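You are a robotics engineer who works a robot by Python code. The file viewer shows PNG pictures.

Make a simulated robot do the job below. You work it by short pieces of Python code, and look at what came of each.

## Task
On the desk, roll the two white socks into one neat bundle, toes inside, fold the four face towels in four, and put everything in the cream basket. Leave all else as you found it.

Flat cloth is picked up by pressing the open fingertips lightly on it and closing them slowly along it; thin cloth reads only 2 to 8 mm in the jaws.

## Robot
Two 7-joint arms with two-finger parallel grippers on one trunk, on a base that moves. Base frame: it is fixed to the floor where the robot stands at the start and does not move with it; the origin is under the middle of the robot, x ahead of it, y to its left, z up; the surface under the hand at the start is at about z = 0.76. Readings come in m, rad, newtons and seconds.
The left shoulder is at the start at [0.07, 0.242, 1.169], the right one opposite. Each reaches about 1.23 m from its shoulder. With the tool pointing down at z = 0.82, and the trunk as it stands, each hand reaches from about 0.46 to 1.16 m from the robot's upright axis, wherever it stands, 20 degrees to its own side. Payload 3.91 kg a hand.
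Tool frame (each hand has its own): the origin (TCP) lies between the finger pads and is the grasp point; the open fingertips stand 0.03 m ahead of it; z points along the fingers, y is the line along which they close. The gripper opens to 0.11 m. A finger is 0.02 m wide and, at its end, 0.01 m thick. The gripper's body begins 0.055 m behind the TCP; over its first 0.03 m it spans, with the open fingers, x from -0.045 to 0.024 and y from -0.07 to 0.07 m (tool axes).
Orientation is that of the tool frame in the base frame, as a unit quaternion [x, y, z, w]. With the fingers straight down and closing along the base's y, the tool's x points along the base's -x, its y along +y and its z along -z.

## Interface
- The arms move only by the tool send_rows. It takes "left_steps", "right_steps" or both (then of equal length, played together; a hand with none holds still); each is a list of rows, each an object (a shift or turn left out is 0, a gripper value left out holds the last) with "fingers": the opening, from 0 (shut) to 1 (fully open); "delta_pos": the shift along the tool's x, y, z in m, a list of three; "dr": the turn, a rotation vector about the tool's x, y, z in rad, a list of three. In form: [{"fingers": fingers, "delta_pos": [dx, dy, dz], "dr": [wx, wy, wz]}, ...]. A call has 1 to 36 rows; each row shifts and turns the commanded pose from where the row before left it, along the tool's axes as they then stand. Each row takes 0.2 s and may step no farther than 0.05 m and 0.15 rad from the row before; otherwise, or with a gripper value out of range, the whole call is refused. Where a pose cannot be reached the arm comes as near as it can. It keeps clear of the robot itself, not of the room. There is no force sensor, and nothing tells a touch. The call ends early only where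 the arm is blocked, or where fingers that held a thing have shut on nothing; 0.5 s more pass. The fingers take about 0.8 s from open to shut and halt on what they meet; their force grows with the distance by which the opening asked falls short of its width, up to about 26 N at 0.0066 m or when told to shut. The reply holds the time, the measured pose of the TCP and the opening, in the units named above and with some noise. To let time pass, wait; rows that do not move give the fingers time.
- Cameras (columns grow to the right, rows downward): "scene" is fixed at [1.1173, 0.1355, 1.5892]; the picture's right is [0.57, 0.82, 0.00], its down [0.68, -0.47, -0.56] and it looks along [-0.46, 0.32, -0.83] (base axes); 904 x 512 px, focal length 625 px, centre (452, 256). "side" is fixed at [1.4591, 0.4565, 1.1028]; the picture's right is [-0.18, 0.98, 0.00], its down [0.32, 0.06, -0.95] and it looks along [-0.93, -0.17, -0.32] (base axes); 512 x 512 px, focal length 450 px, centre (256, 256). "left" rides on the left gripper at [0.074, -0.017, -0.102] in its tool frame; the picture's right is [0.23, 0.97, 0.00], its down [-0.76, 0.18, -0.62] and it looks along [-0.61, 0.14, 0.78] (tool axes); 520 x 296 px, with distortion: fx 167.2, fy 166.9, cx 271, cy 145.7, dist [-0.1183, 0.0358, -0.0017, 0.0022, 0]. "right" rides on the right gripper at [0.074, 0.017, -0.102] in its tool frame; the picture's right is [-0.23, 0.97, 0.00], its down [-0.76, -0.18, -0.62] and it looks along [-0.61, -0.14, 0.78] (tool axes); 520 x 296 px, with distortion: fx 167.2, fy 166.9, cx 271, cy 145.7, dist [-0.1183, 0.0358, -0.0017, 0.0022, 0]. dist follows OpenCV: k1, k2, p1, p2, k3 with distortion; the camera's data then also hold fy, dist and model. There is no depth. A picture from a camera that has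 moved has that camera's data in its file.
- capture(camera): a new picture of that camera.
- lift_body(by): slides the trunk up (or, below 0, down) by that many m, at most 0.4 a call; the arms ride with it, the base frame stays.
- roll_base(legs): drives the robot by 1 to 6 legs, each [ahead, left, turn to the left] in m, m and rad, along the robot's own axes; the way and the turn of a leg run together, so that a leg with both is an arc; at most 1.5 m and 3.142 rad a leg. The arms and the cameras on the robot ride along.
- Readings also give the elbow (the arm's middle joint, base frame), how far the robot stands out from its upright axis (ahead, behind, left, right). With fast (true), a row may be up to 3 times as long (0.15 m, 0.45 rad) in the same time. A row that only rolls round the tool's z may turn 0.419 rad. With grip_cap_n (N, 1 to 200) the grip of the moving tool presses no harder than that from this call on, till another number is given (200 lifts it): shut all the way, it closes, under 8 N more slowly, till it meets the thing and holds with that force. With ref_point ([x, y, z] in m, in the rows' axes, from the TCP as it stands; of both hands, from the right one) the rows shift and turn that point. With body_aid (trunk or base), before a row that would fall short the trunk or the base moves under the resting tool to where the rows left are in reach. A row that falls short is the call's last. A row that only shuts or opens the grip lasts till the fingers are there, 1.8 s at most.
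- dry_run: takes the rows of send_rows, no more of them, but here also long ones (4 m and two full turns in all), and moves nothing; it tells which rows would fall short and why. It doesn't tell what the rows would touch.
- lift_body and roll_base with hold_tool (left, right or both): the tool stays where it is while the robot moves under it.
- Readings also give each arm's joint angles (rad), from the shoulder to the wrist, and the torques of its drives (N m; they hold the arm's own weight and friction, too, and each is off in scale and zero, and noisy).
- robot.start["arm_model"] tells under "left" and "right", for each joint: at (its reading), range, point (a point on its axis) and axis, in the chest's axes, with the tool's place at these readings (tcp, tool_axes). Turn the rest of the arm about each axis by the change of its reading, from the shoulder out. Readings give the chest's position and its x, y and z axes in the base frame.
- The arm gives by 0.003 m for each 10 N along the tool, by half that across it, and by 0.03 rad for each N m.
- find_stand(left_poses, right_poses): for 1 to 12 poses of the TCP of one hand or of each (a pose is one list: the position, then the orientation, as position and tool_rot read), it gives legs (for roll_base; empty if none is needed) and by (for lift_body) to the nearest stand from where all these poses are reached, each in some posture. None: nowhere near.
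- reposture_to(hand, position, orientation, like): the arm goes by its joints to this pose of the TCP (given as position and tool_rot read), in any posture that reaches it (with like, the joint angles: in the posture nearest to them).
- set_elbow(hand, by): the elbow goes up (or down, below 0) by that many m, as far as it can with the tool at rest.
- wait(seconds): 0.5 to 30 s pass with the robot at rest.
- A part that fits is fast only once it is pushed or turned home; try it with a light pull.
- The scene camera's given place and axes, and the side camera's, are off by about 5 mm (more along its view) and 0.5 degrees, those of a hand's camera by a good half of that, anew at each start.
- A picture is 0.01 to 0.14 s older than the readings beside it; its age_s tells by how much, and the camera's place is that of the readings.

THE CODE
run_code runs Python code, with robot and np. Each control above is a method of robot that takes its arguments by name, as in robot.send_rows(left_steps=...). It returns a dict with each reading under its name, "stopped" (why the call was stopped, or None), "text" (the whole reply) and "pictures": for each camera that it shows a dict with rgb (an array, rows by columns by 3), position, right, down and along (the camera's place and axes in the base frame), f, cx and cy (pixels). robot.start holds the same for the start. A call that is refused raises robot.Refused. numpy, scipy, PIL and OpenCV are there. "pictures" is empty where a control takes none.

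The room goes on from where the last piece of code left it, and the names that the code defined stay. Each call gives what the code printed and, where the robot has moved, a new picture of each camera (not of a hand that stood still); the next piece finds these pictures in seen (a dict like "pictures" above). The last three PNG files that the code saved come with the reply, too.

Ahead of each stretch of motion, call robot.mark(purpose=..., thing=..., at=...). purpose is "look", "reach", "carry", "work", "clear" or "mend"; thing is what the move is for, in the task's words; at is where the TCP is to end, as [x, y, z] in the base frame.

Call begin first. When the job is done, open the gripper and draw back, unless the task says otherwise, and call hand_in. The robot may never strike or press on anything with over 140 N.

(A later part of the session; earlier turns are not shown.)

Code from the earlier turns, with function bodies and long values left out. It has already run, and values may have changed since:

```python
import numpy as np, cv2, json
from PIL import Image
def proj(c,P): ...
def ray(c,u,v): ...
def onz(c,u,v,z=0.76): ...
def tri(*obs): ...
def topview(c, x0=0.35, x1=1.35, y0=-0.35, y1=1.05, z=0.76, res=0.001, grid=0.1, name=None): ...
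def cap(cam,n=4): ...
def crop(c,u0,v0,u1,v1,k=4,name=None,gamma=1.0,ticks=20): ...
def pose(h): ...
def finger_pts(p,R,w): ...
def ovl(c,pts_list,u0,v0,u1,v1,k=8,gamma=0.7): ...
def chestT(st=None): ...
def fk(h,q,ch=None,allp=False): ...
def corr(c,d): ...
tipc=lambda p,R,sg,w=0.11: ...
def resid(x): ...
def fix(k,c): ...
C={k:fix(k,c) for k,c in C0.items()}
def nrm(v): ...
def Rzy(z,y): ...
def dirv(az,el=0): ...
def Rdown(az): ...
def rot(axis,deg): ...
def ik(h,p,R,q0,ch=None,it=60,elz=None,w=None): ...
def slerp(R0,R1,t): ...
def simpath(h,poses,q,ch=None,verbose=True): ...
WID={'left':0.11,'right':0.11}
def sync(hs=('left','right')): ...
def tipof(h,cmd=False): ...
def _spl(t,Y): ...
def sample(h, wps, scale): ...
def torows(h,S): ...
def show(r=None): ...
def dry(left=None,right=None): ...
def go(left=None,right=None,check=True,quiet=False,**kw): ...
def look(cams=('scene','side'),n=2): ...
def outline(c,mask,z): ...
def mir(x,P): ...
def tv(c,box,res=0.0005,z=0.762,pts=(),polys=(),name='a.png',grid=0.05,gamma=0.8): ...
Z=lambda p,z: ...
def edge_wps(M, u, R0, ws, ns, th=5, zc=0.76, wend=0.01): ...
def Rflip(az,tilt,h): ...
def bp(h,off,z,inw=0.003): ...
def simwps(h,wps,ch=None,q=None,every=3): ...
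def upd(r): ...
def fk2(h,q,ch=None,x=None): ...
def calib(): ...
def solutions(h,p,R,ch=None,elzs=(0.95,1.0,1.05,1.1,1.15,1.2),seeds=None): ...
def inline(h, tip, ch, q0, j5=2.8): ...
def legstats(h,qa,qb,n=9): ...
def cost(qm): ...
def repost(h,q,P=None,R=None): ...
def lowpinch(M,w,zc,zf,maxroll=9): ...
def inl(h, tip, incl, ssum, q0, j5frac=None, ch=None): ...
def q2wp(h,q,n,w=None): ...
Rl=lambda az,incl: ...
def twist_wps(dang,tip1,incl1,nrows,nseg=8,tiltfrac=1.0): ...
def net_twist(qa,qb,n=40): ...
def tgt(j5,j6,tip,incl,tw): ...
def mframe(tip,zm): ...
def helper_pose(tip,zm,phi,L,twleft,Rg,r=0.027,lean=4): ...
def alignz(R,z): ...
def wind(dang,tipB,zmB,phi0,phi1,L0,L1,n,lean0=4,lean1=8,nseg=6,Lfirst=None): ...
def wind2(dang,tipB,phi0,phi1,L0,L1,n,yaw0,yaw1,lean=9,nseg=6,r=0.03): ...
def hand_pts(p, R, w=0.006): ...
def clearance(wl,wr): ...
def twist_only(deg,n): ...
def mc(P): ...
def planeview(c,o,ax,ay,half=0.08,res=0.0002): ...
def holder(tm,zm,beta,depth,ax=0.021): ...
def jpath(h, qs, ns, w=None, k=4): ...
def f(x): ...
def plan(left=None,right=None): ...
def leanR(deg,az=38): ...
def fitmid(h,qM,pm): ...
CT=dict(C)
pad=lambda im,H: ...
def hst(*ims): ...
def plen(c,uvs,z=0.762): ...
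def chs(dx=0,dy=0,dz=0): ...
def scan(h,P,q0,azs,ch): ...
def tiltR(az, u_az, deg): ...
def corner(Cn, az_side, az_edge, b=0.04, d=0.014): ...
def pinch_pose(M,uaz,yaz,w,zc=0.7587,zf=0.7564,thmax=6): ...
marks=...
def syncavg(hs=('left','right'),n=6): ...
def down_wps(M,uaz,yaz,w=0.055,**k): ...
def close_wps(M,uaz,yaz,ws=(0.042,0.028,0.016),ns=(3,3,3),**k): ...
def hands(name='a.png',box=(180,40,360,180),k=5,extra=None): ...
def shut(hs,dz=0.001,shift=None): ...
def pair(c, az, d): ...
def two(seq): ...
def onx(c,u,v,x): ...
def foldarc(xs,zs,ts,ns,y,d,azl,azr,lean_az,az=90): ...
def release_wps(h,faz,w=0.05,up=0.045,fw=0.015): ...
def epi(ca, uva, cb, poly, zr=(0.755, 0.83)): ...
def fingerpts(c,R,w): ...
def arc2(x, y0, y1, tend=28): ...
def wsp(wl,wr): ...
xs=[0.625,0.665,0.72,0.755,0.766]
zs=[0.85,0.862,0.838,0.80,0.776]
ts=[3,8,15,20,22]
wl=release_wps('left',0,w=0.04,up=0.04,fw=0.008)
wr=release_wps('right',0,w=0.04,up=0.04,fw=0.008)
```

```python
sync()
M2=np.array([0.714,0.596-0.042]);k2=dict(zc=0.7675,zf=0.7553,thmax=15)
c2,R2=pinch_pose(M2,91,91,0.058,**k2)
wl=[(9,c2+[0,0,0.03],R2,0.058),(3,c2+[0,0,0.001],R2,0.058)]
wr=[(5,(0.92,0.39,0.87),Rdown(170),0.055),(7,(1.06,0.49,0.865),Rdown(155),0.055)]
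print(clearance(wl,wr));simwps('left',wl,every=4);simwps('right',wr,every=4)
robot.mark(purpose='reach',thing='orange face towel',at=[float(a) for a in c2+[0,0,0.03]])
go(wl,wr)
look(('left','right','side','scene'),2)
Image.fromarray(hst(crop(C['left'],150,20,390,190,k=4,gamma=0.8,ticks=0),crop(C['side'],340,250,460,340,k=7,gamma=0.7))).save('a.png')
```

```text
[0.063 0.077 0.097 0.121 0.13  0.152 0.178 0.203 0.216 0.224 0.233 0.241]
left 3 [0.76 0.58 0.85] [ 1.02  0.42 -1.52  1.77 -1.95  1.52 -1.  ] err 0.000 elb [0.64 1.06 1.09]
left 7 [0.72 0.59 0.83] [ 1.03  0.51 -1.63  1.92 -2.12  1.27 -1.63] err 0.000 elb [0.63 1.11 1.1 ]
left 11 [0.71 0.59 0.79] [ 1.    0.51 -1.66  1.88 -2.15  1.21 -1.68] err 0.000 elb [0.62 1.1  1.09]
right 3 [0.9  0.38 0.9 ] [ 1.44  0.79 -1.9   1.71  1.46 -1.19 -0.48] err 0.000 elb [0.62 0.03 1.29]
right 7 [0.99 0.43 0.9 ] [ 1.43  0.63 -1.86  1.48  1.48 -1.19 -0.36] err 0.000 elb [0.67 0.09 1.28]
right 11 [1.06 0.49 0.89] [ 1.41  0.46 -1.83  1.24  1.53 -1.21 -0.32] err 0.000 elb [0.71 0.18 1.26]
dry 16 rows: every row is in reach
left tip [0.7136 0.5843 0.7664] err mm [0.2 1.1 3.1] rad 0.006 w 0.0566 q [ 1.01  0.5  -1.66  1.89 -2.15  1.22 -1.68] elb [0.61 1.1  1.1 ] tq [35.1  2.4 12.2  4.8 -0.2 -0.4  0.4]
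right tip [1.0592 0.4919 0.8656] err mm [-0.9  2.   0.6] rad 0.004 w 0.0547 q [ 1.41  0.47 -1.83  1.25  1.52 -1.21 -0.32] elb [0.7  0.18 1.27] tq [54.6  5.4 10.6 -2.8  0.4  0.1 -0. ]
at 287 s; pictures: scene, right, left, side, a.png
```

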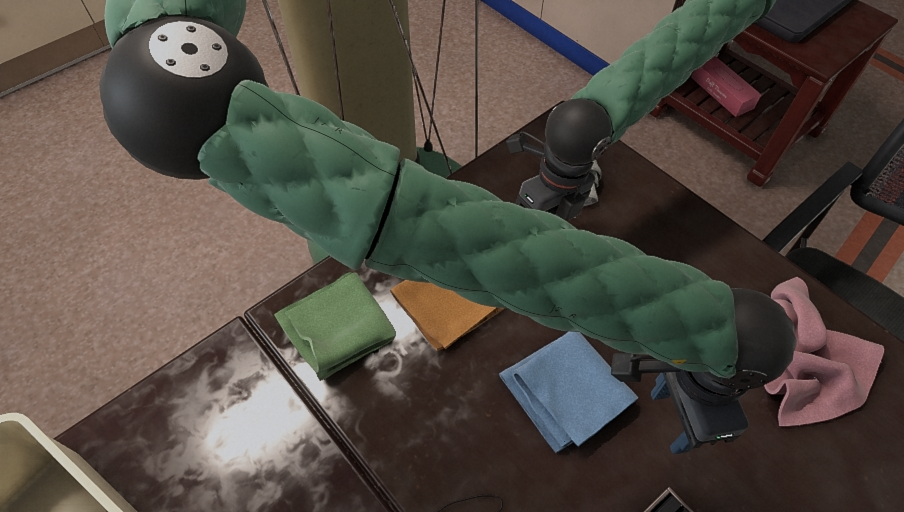

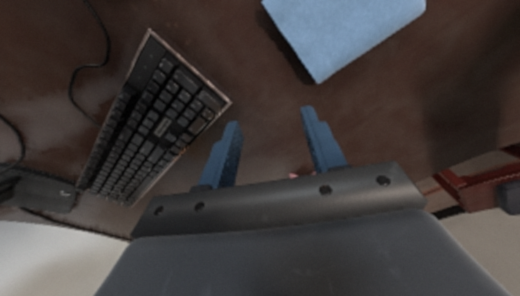

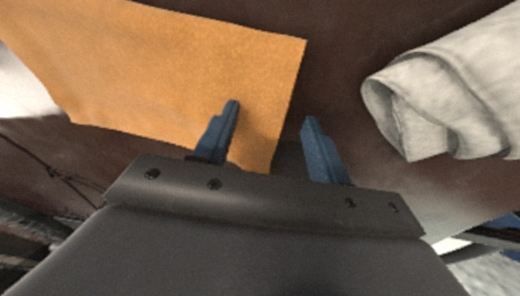

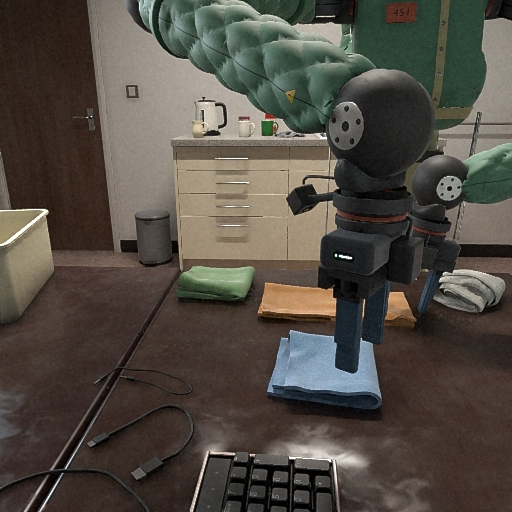

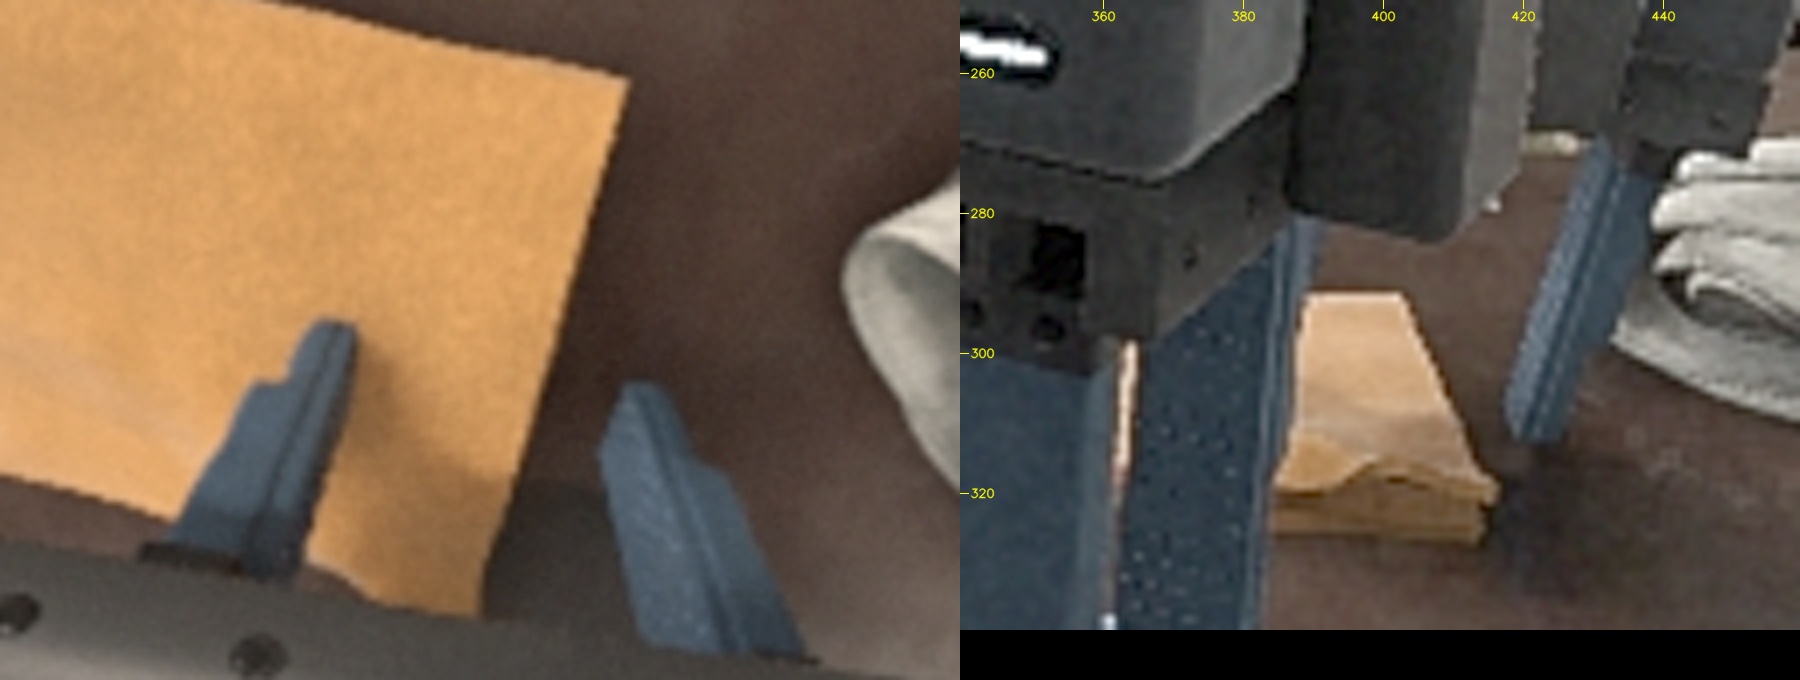

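```python
k2=dict(zc=0.768,zf=0.7550,thmax=15)
wl=close_wps(M2,91,91,ws=(0.054,0.043,0.031,0.020),ns=(2,3,3,3),**k2)
try: go(wl,None)
except RuntimeError as e: print(e)
shut(('left',),dz=0.0,shift={'left':-0.005*dirv(91)})
look(('left','side'),2)
Image.fromarray(hst(crop(C['left'],150,20,390,190,k=4,gamma=0.8,ticks=0),crop(C['side'],340,250,460,340,k=7,gamma=0.7))).save('a.png')
def arc2(x0,x1,y0,y1,tend=24,az=90):
    m=(y0+y1)/2;L=y0-y1;X=lambda y:x0+(x1-x0)*(y0-y)/L
    P=[(2,y0-0.013,0.80,-10),(3,y0-0.33*L,0.840,0),(2,m-0.01,0.848,tend*0.35),(2,y1+0.043,0.834,tend*0.62),(2,y1+0.012,0.808,tend*0.88),(2,y1,0.790,tend)]
    return [(n,(X(y),y,z),tiltR(az,az,t),None) for n,y,z,t in P]
wl=arc2(0.714,0.720,tipof('left')[1],0.340+0.035,22,91.5)
q,e=simwps('left',wl,every=4);print(e)
p=wl[-1][1];dry(wl+[(3,np.array(p)+[0,-0.016,0.008],tiltR(91,91,18),0.05),(3,np.array(p)+[0.003,-0.034,0.05],tiltR(91,91,8),0.05)],None)
```

```text
dry 11 rows: every row is in reach
left tip [0.7138 0.5639 0.7658] err mm [ 0.2 -0.1  0.4] rad 0.006 w 0.019 q [ 0.99  0.5  -1.64  1.88 -2.14  1.15 -1.7 ] elb [0.61 1.1  1.09] tq [38.3  1.6 15.9  7.7  0.  -0.2  0.4]
right tip [1.0595 0.4917 0.8656] err mm [-0.6  1.8  0.6] rad 0.007 w 0.0547 q [ 1.41  0.47 -1.83  1.25  1.52 -1.21 -0.32] elb [0.7  0.18 1.27] tq [53.3  4.2 11.2 -2.2  0.3  0.  -0.2]
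left tip [0.7135 0.559  0.766 ] err mm [-0.4  0.   0.6] rad 0.002 w 0.0097 q [ 0.99  0.49 -1.64  1.88 -2.15  1.15 -1.69] elb [0.61 1.1  1.08] tq [38.4  3.4 14.9  7.1 -0.2 -0.2  0.3]
right tip [1.0595 0.4916 0.8655] err mm [-0.6  1.7  0.5] rad 0.007 w 0.0547 q [ 1.41  0.47 -1.83  1.25  1.52 -1.21 -0.32] elb [0.7  0.18 1.27] tq [52.9  4.  10.9 -1.1  0.4  0.2 -0. ]
left 3 [0.72 0.52 0.86] [ 1.09  0.35 -1.65  1.87 -2.08  1.42 -1.56] err 0.000 elb [0.67 1.03 1.11]
left 7 [0.72 0.43 0.87] [ 1.15  0.1  -1.69  1.67 -2.    1.65 -1.5 ] err 0.000 elb [0.71 0.89 1.13]
left 11 [0.72 0.37 0.83] [ 1.13 -0.09 -1.76  1.41 -1.99  1.74 -1.53] err 0.000 elb [0.69 0.79 1.12]
left 12 [0.72 0.36 0.82] [ 1.12 -0.11 -1.77  1.38 -1.99  1.74 -1.54] err 0.000 elb [0.69 0.78 1.12]
2.6409637227041157e-06
dry 19 rows: every row is in reach
at 292 s; pictures: scene, left, side, a.png
```

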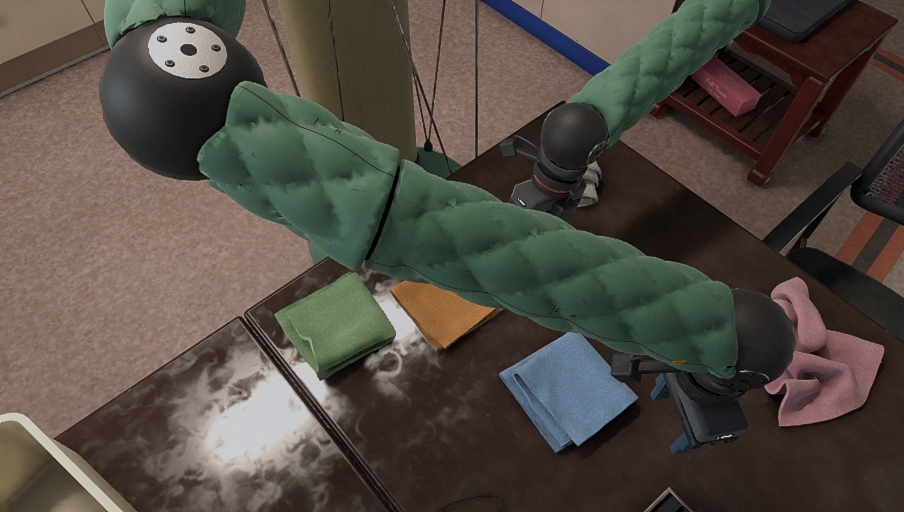

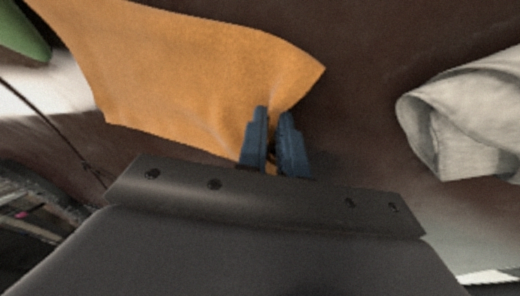

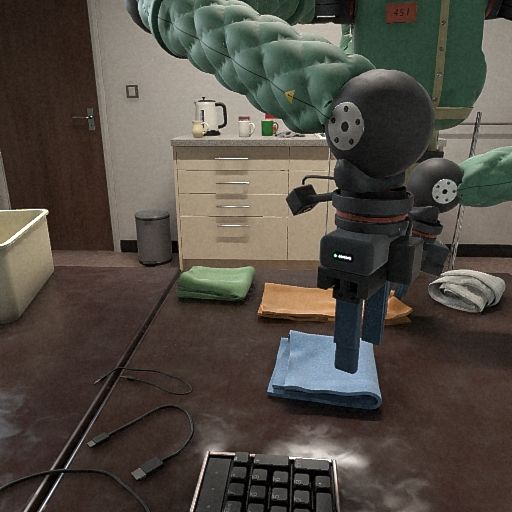

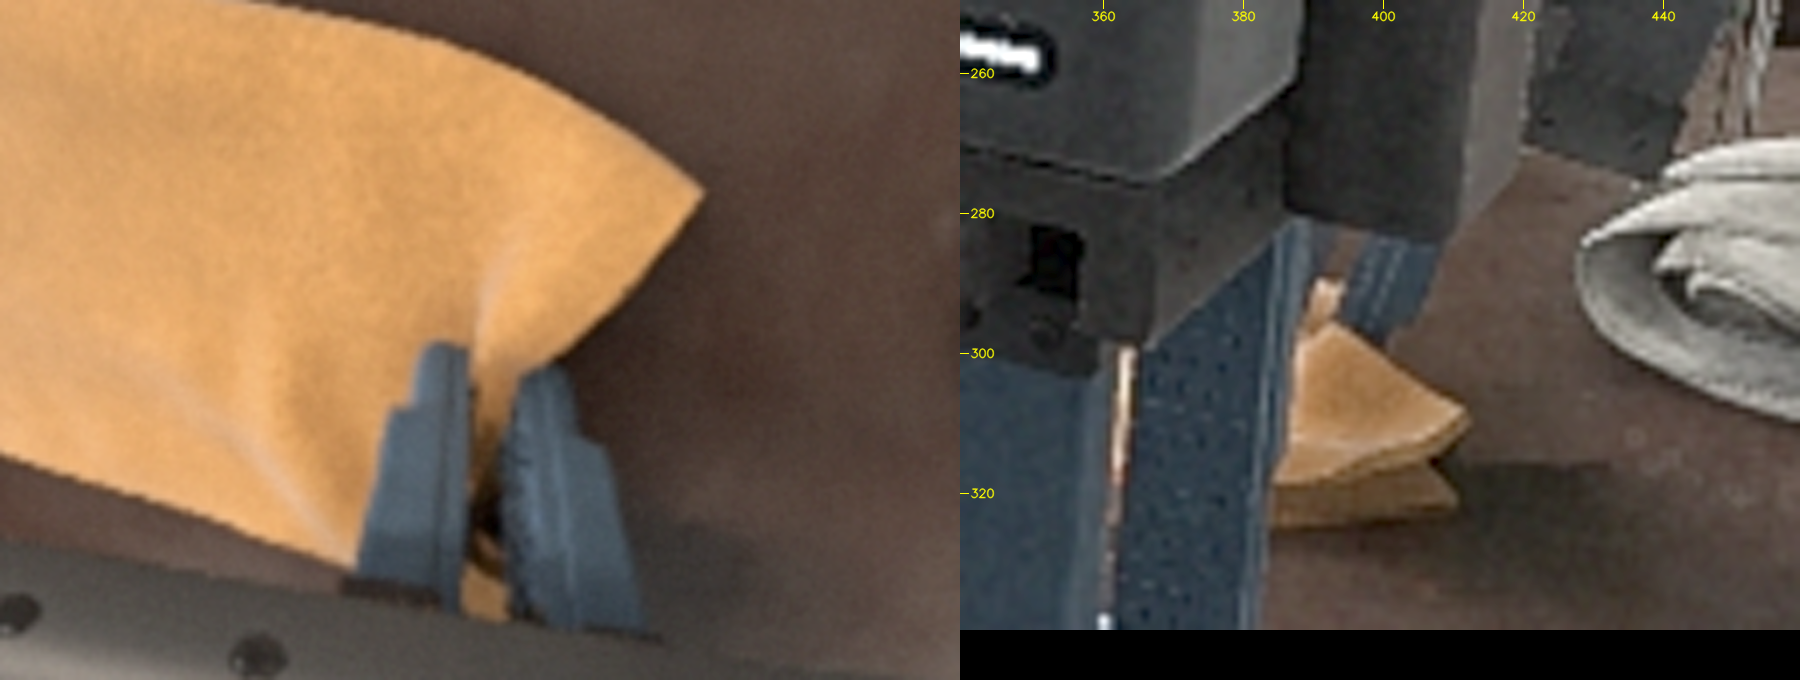

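```python
robot.mark(purpose='work',thing='orange face towel',at=[0.72,0.364,0.818])
go(wl,None)
look(('left','side','scene'),2)
Image.fromarray(hst(crop(C['left'],120,0,420,190,k=3,gamma=0.8,ticks=0),crop(C['side'],240,250,380,340,k=7,gamma=0.7))).save('a.png')
Image.fromarray(hst(tv(C['left'],(0.6,0.83,0.29,0.54),z=0.775,name=None),tv(C['scene'],(0.6,0.83,0.29,0.54),z=0.775,name=None))).save('b.png')
```

```text
dry 13 rows: every row is in reach
left tip [0.7188 0.3739 0.7899] err mm [-1.1 -1.1 -0.1] rad 0.004 w 0.0094 q [ 1.13 -0.11 -1.78  1.39 -1.98  1.73 -1.53] elb [0.68 0.78 1.12] tq [42.4 -9.5 17.1  5.  -0.1  0.2  0.4]
right tip [1.0595 0.4912 0.8654] err mm [-0.6  1.3  0.4] rad 0.007 w 0.0547 q [ 1.41  0.46 -1.83  1.25  1.52 -1.21 -0.31] elb [0.7  0.18 1.27] tq [52.6  4.9 11.2 -1.6  0.4  0.3 -0.1]
at 295 s; pictures: scene, left, side, a.png, b.png
```

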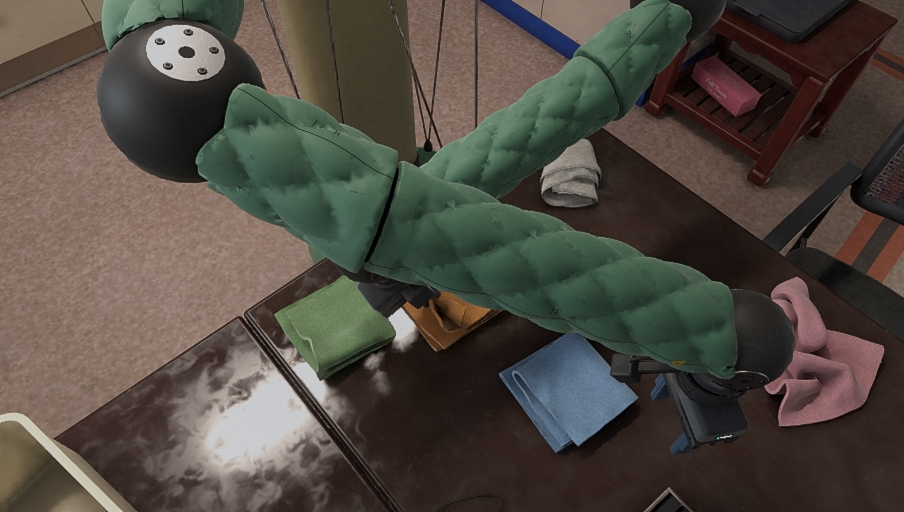

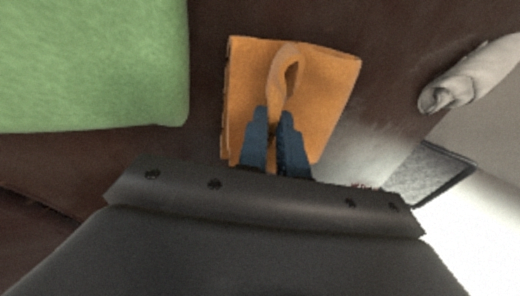

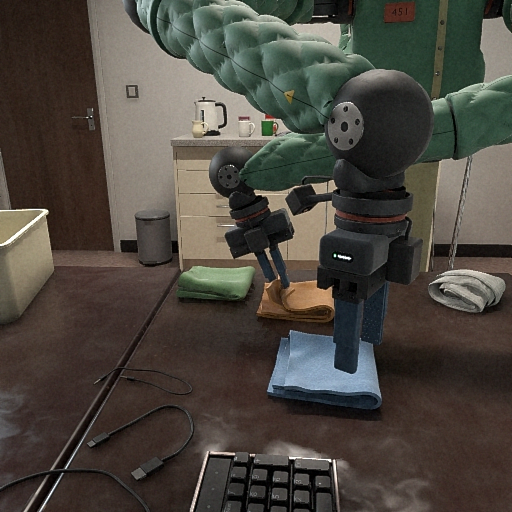

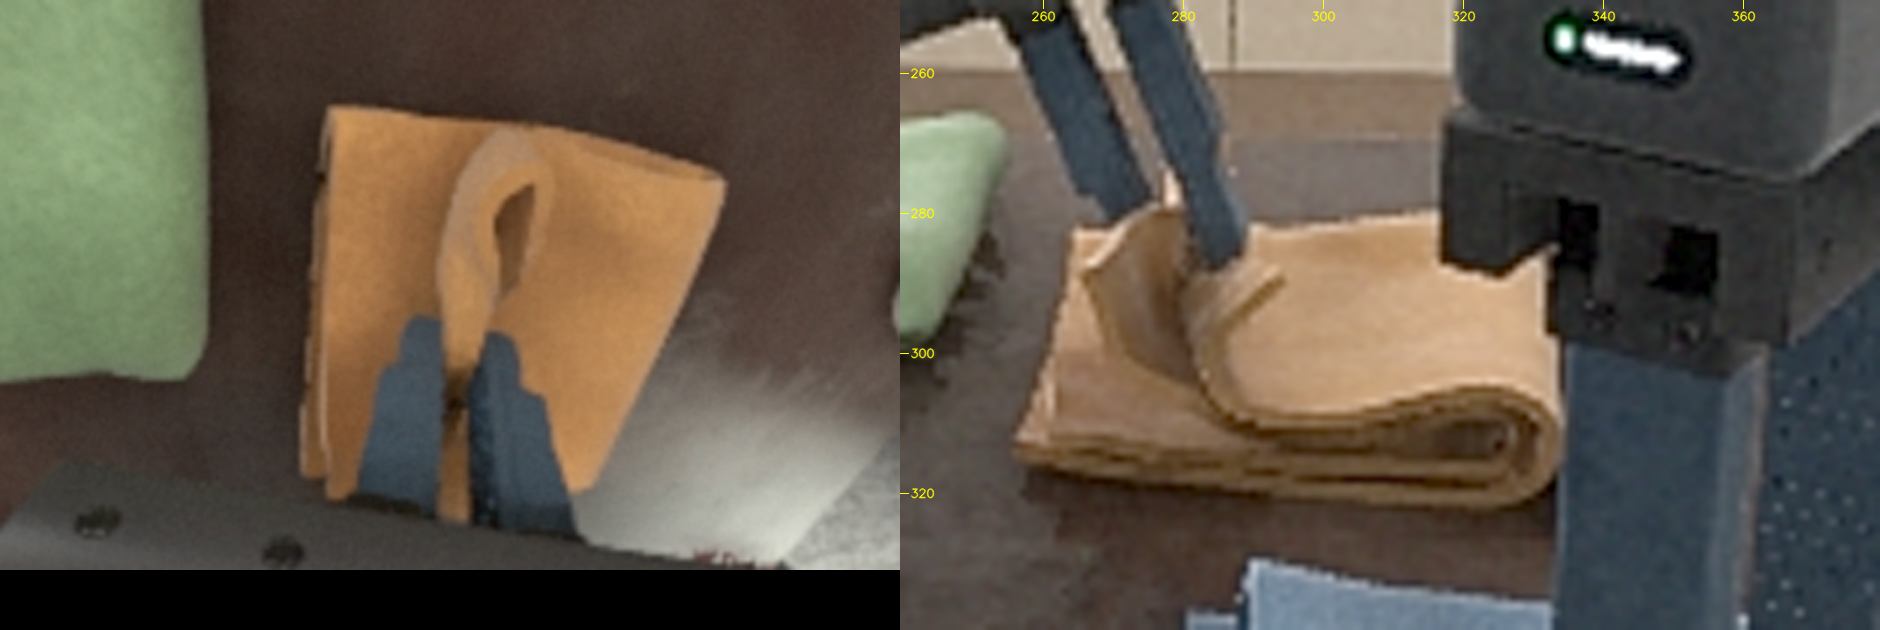

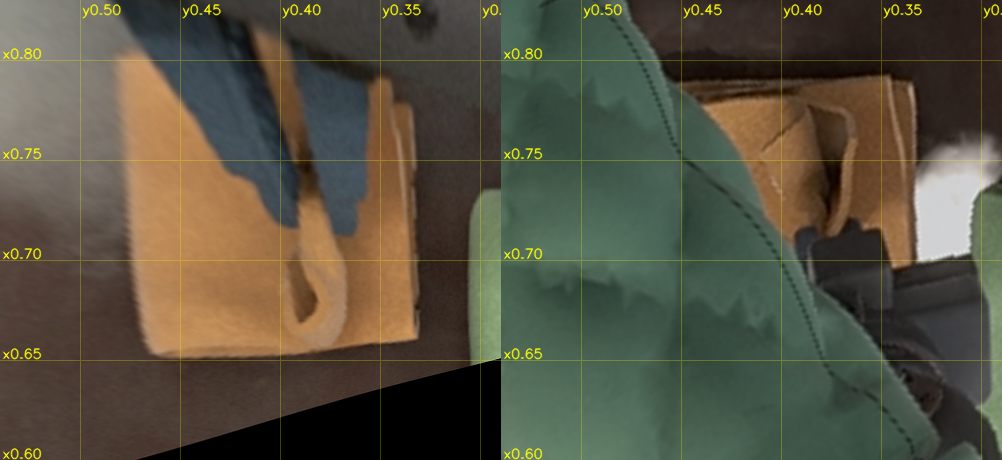

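```python
robot.mark(purpose='clear',thing='orange face towel',at=[0.722,0.34,0.87])
WID['left']=0.012
p=tipof('left',True)
w=[(3,p+[0,-0.018,0.008],tiltR(91,91,18),0.05),(3,p+[0.003,-0.036,0.05],tiltR(91,91,8),0.05)]
go(w,None)
look(('left','side','scene'),2)
Image.fromarray(hst(crop(C['left'],120,0,420,190,k=3,gamma=0.8,ticks=0),crop(C['side'],240,250,380,340,k=7,gamma=0.7))).save('a.png')
Image.fromarray(hst(tv(C['left'],(0.6,0.83,0.29,0.54),z=0.778,name=None),tv(C['scene'],(0.6,0.83,0.29,0.54),z=0.778,name=None))).save('b.png')
```

```text
dry 6 rows: every row is in reach
left tip [0.7223 0.3382 0.8404] err mm [-0.6 -0.8  0.4] rad 0.004 w 0.0498 q [ 1.14 -0.06 -1.68  1.5  -2.    1.61 -1.53] elb [0.69 0.81 1.13] tq [43.7 -9.  17.2  5.8 -0.   0.1  0.5]
right tip [1.0595 0.491  0.8653] err mm [-0.6  1.1  0.3] rad 0.004 w 0.0547 q [ 1.41  0.47 -1.83  1.25  1.52 -1.21 -0.31] elb [0.7  0.18 1.27] tq [53.5  5.6  9.8 -2.5  0.5  0.1 -0. ]
at 297 s; pictures: scene, left, side, a.png, b.png
```

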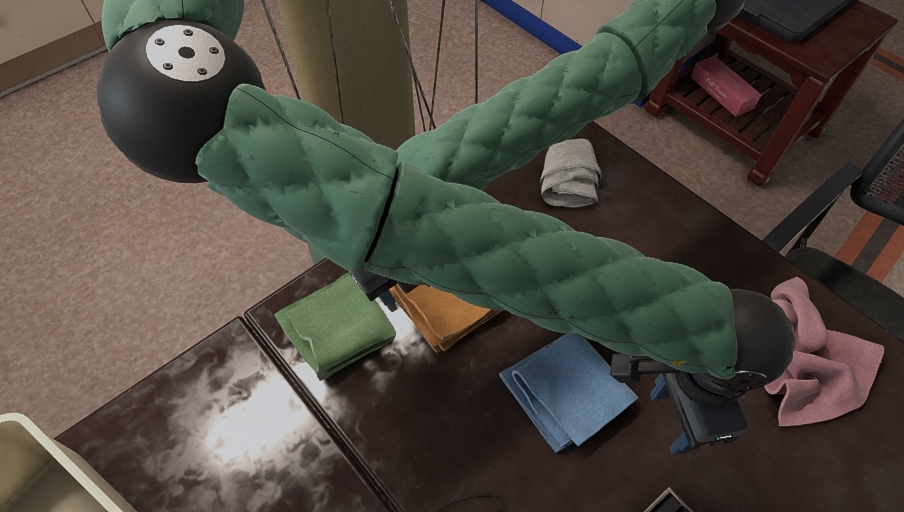

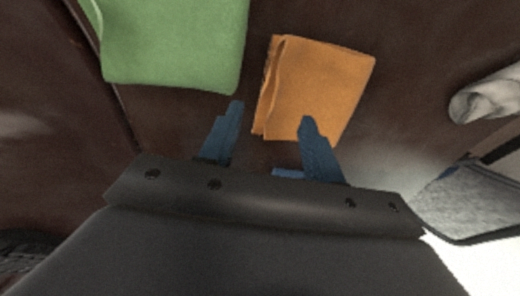

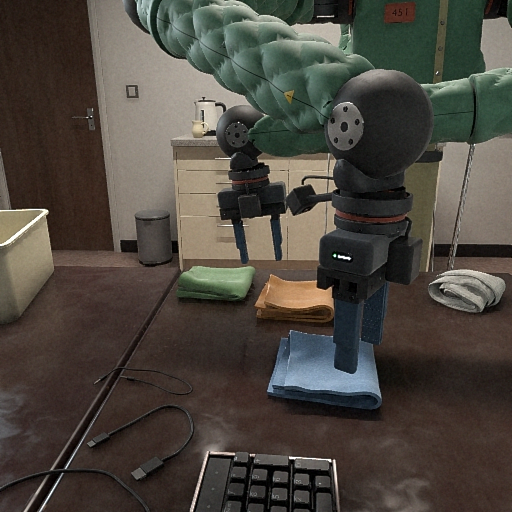

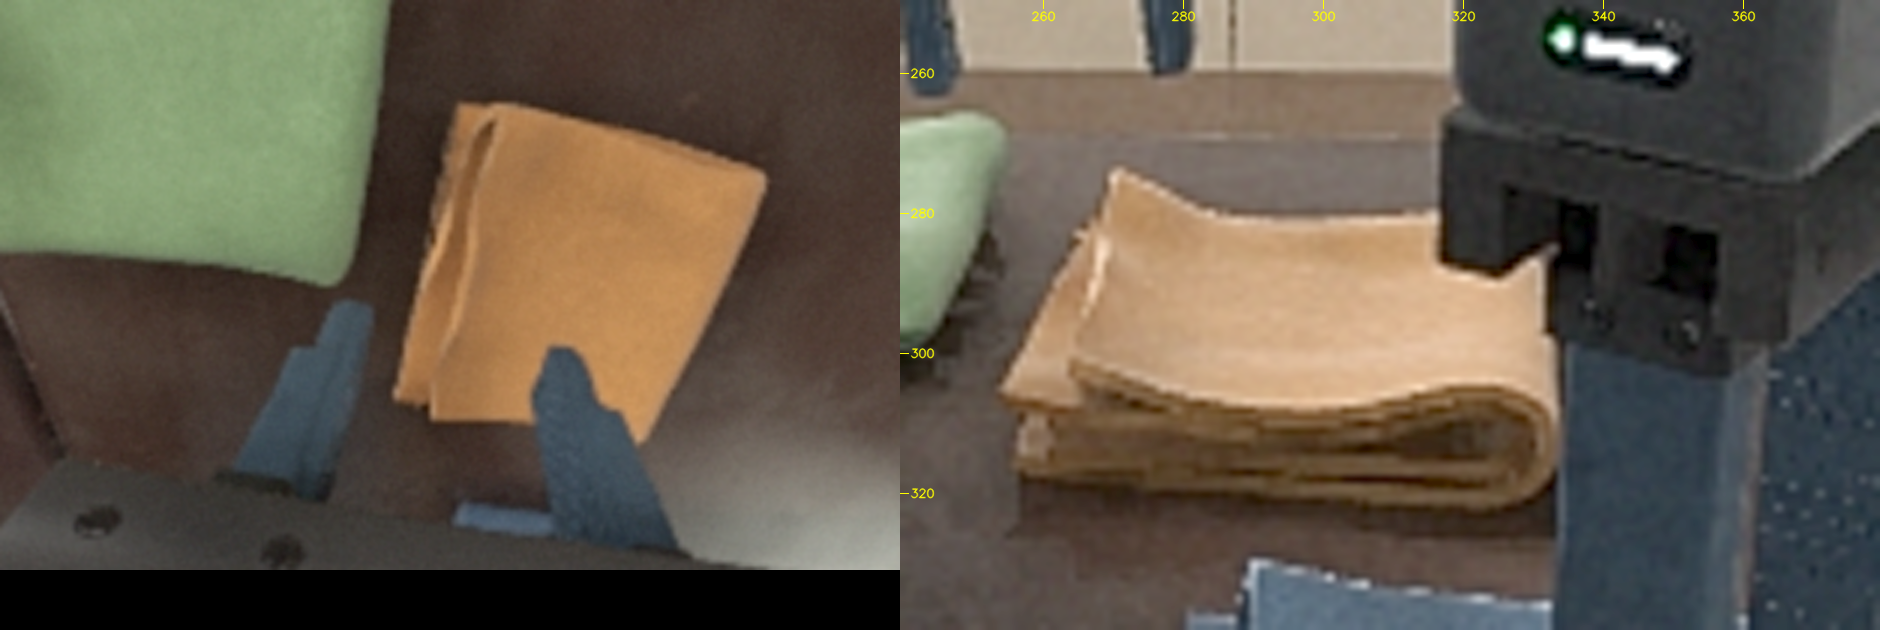

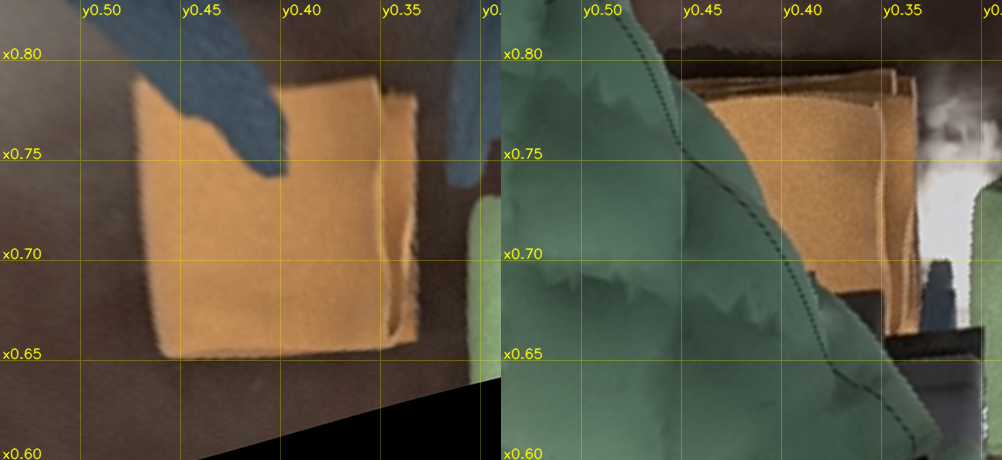

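```python
COR=dict(C);sync()
ML=np.array([1.121,0.844]);kL=dict(zc=0.7620,zf=0.7565,thmax=10)
cL_,RL_=pinch_pose(ML,28,208,0.052,**kL)
MR=np.array([1.119,0.686]);kR=dict(zc=0.7610,zf=0.7560,thmax=10)
cR_,RR_=pinch_pose(MR,-28,152,0.052,**kR)
wl=[(7,(0.84,0.60,0.885),Rdown(140),None),(10,cL_+[0,0,0.06],RL_,0.052)]
wr=[(7,None,None,None),(10,cR_+[0,0,0.075],RR_,0.052)]
print(clearance(wl,wr));simwps('left',wl,every=4);simwps('right',wr,every=6)
dry(wl+[(3,cL_,RL_,0.052),(3,*pinch_pose(ML,28,208,0.016,**kL),0.016)],wr+[(3,cR_,RR_,0.052),(3,*pinch_pose(MR,-28,152,0.016,**kR),0.016)])
```

```text
[0.223 0.203 0.185 0.161 0.139 0.113 0.1   0.093 0.091 0.091 0.065 0.044
 0.033 0.033 0.041 0.044 0.052]
left 3 [0.78 0.48 0.9 ] [ 1.13  0.23 -1.56  1.69 -2.01  1.6  -1.21] err 0.000 elb [0.7  0.96 1.13]
left 7 [0.86 0.63 0.91] [ 1.1   0.47 -1.43  1.71 -1.99  1.54 -0.93] err 0.000 elb [0.66 1.09 1.13]
left 11 [1.   0.75 0.89] [ 1.09  0.5  -1.33  1.38 -1.94  1.5  -0.77] err 0.000 elb [0.65 1.1  1.14]
left 15 [1.13 0.84 0.85] [ 1.13  0.36 -1.27  0.85 -1.9   1.45 -0.71] err 0.000 elb [0.69 1.03 1.15]
left 16 [1.15 0.86 0.85] [ 1.15  0.33 -1.26  0.74 -1.9   1.43 -0.72] err 0.000 elb [0.7  1.01 1.15]
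right 5 [1.06 0.49 0.9 ] [ 1.41  0.47 -1.83  1.25  1.52 -1.21 -0.31] err 0.000 elb [0.71 0.18 1.26]
right 11 [1.1  0.57 0.88] [ 1.38  0.29 -1.8   1.02  1.58 -1.24 -0.36] err 0.000 elb [0.74 0.27 1.24]
right 16 [1.14 0.67 0.86] [ 1.31 -0.03 -1.75  0.52  1.66 -1.29 -0.53] err 0.000 elb [0.74 0.44 1.21]
dry 24 rows: right hand would fall short: row 19, 20, 21 (row 19: joint 4 at its end (1 is at the shoulder); short by 0.003 m and 0.0 rad; the last pose is in reach with the trunk moved by -0.1 m; with body_aid the robot looks for a place from which the rows are in reach)
at 297 s; pictures: scene, side
```

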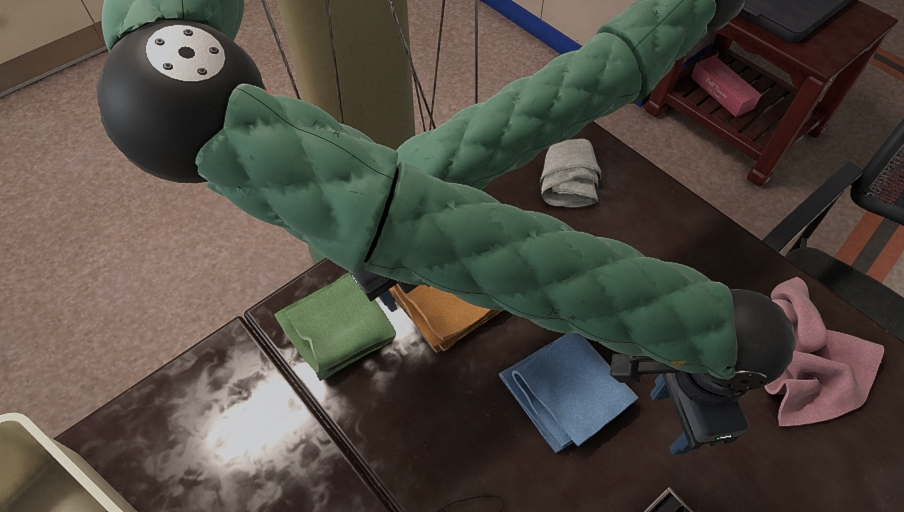

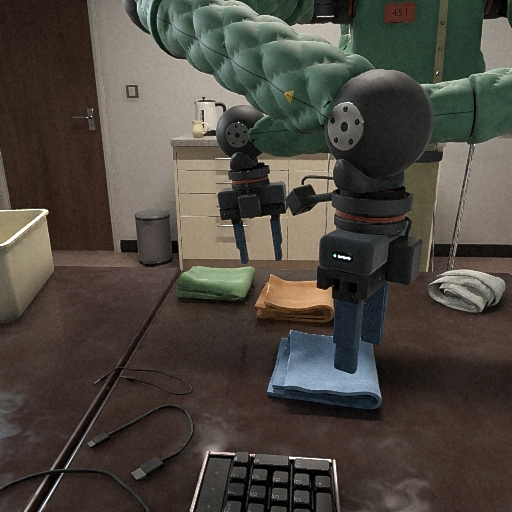

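```python
_pp=pinch_pose
def pinch_pose(M,uaz,yaz,w,zc=0.7587,zf=0.7564,thmax=6,side=0,side_az=None):
    c,R=_pp(M,uaz,yaz,w,zc,zf,thmax)
    if side:
        a=R[:,1];R2=rot(a,side)@R
        if (R2[:,2]-R[:,2])@dirv(side_az)<0: R2=rot(a,-side)@R
        R=R2;c=c+[0,0,0.006*np.sin(np.radians(abs(side)))]
    return c,R
kR=dict(zc=0.7610,zf=0.7560,thmax=10,side=12,side_az=62)
cR_,RR_=pinch_pose(MR,-28,152,0.052,**kR)
wr=[(7,None,None,None),(10,cR_+[0,0,0.07],RR_,0.052)]
print(clearance(wl,wr))
ok=dry(wl+[(3,cL_,RL_,0.052),(3,*pinch_pose(ML,28,208,0.016,**kL),0.016)],wr+[(3,cR_,RR_,0.052),(3,*pinch_pose(MR,-28,152,0.016,**kR),0.016)])
simwps('right',wr+[(3,cR_,RR_,0.052),(3,*pinch_pose(MR,-28,152,0.016,**kR),0.016)],every=10)
if ok:
    robot.mark(purpose='reach',thing='pink face towel',at=[float(a) for a in cL_+[0,0,0.03]])
    go(wl,wr)
    look(('left','right','side','scene'),3)
    im=marks(C['left'],fingerpts(cL_,RL_,0.052),k=4)[0:700,600:1600];im2=marks(C['right'],fingerpts(cR_,RR_,0.052),k=4)[100:800,700:1600]
    Image.fromarray(hst(im,im2)).save('a.png')
    Image.fromarray(hst(tv(C['left'],(1.05,1.21,0.75,0.91),res=0.00025,z=0.763,grid=0.02,name=None),tv(C['right'],(1.05,1.21,0.62,0.78),res=0.00025,z=0.763,grid=0.02,name=None))).save('b.png')
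```

```text
[0.223 0.203 0.185 0.161 0.139 0.113 0.1   0.093 0.092 0.092 0.068 0.051
 0.045 0.051 0.056 0.063 0.073]
dry 24 rows: every row is in reach
right 9 [1.08 0.53 0.89] [ 1.39  0.4  -1.8   1.17  1.55 -1.19 -0.33] err 0.000 elb [0.72 0.21 1.25]
right 19 [1.14 0.67 0.79] [ 1.22  0.03 -1.68  0.55  1.67 -1.06 -0.59] err 0.000 elb [0.73 0.41 1.16]
right 22 [1.13 0.67 0.79] [ 1.2   0.03 -1.65  0.53  1.72 -1.12 -0.62] err 0.000 elb [0.72 0.41 1.16]
dry 18 rows: every row is in reach
left tip [1.1453 0.857  0.8177] err mm [ 1.4  1.  -2. ] rad 0.010 w 0.0528 q [ 1.15  0.32 -1.27  0.74 -1.88  1.43 -0.72] elb [0.68 1.01 1.16] tq [57.3  3.2 11.9  4.2  0.   0.2  0.3]
right tip [1.1417 0.6751 0.8305] err mm [-0.2  1.4  0.4] rad 0.006 w 0.0518 q [ 1.3   0.12 -1.69  0.75  1.65 -1.11 -0.47] elb [0.73 0.36 1.21] tq [57.   0.9  7.1 -0.9  0.7  0.2  0. ]
at 301 s; pictures: scene, right, left, side, a.png, b.png
```

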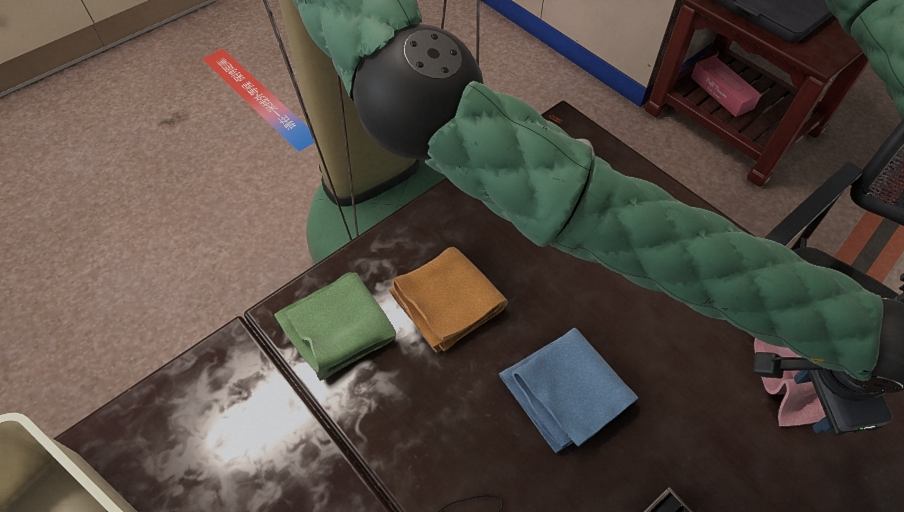

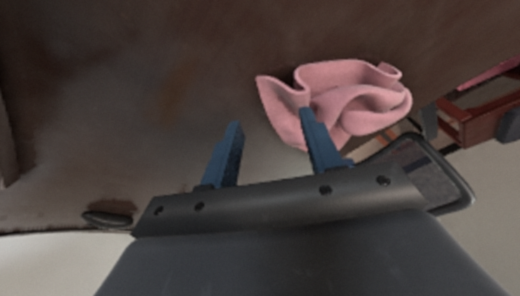

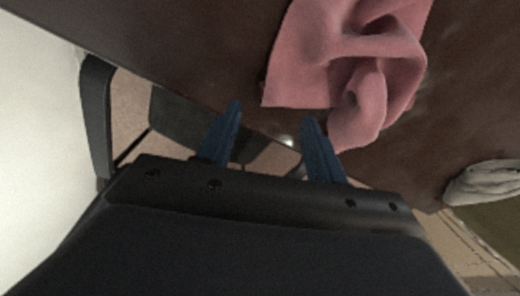

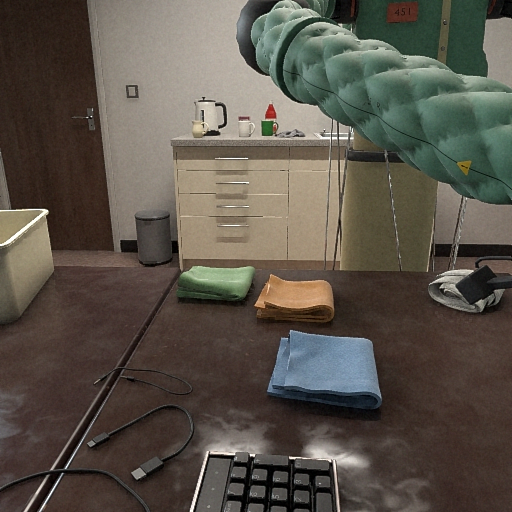

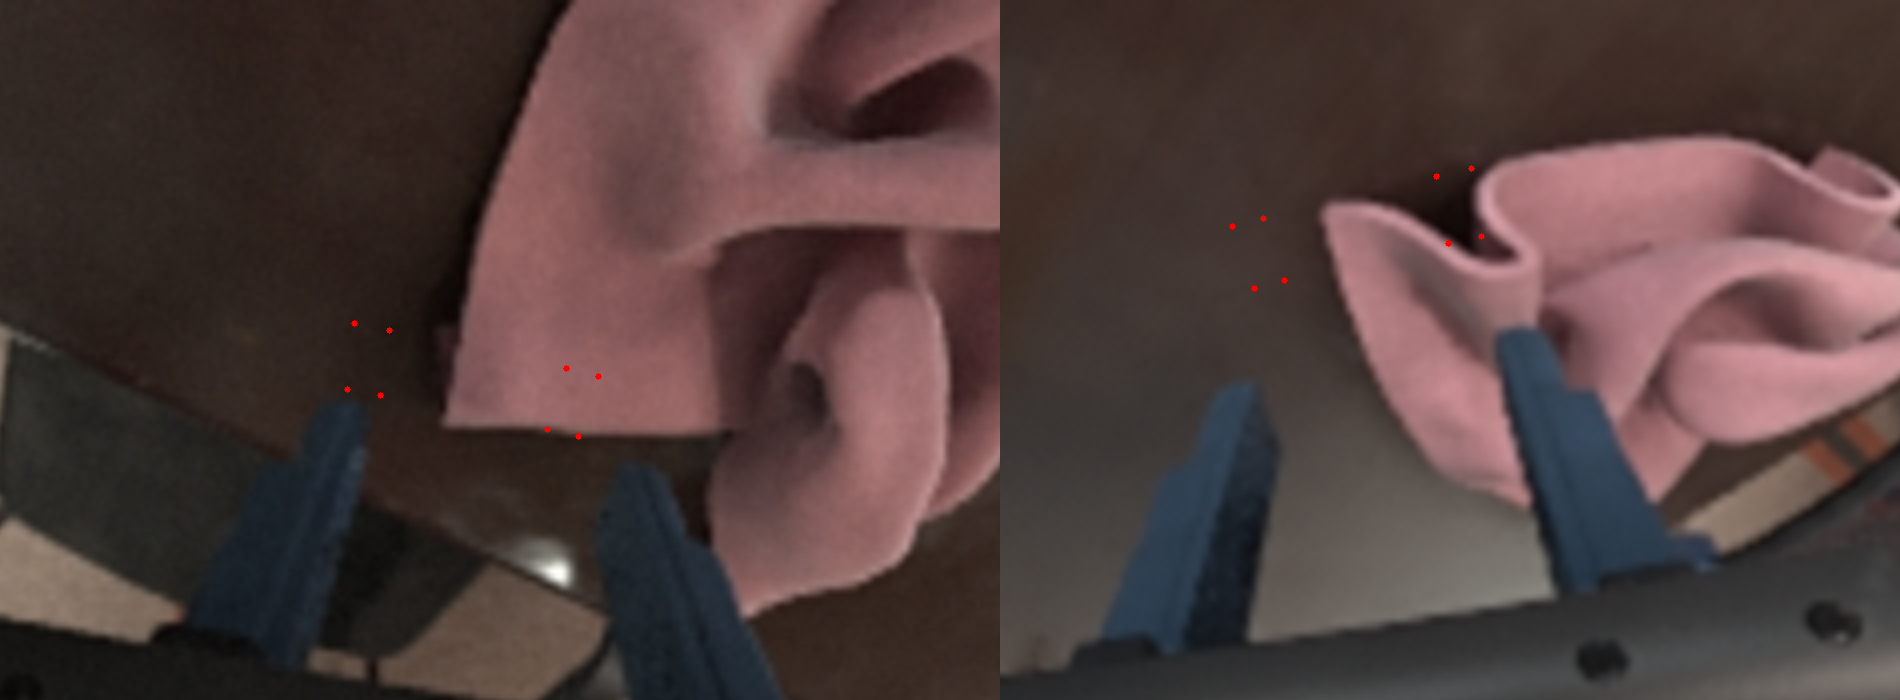

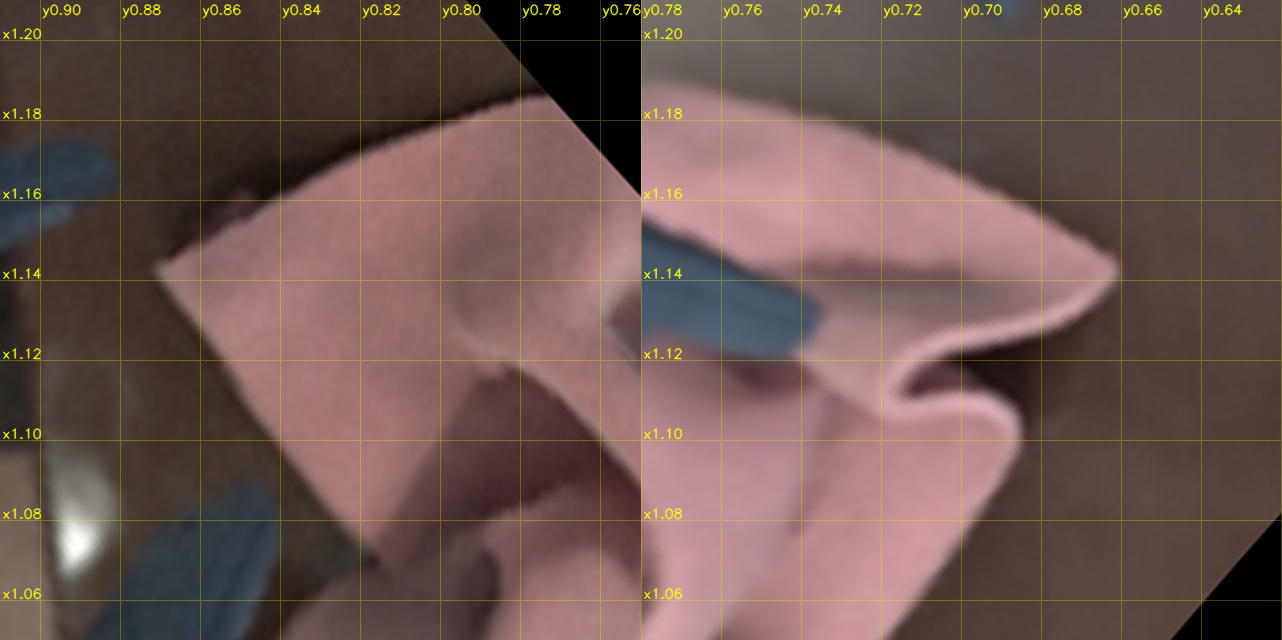

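```python
look(('left','right'),12)
cs=CT['scene']
Image.fromarray(hst(crop(C['left'],235,45,305,125,k=12,gamma=0.55,ticks=10),crop(cs,850,325,904,410,k=12,gamma=0.55,ticks=10))).save('a.png')
print('p1',tri((C['left'],260.7,106.3),(cs,883.3,346)))
print('p2',tri((C['right'],255.3,76.3),(cs,778.5,425.5)))
side=[(778.5,425.5),(778,412),(782,400),(787,392),(787,384),(784,381),(779,387),(773,393),(767,390)]
for uv in[(266,77),(275,81.5),(287,88),(296,92.5),(305,90),(301,84),(295,75)]: print(uv,epi(C['right'],uv,cs,side,(0.755,0.82)))
far=[(778.5,425.5),(800,424.5),(830,418.5),(860,406)]
for uv in[(260,92),(266,112),(276,130)]: print('far',uv,epi(C['right'],uv,cs,far,(0.75,0.82)))
crop(C['right'],240,50,330,150,k=10,gamma=0.8,ticks=10,name='b.png');0
```

```text
p1 (array([1.14469369, 0.86860778, 0.77263327]), array([0.0009, 0.0009]))
p2 (array([1.13738931, 0.653285  , 0.7745813 ]), array([0.0031, 0.0031]))
(266, 77) (array([1.1206, 0.6449, 0.82  ]), np.float64(1.94))
(275, 81.5) (array([1.118 , 0.6529, 0.82  ]), np.float64(2.68))
(287, 88) (array([1.1145, 0.6647, 0.82  ]), np.float64(2.22))
(296, 92.5) (array([1.1114, 0.6738, 0.82  ]), np.float64(3.74))
(305, 90) (array([1.1042, 0.6778, 0.8196]), np.float64(1.46))
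(301, 84) (array([1.1107, 0.7089, 0.7589]), np.float64(0.04))
(295, 75) (array([1.1027, 0.6599, 0.82  ]), np.float64(1.13))
far (260, 92) (array([1.1495, 0.6736, 0.7738]), np.float64(0.06))
far (266, 112) (array([1.1611, 0.6959, 0.7803]), np.float64(0.26))
far (276, 130) (array([1.1724, 0.7292, 0.7799]), np.float64(0.13))
at 301 s; pictures: a.png, b.png
```

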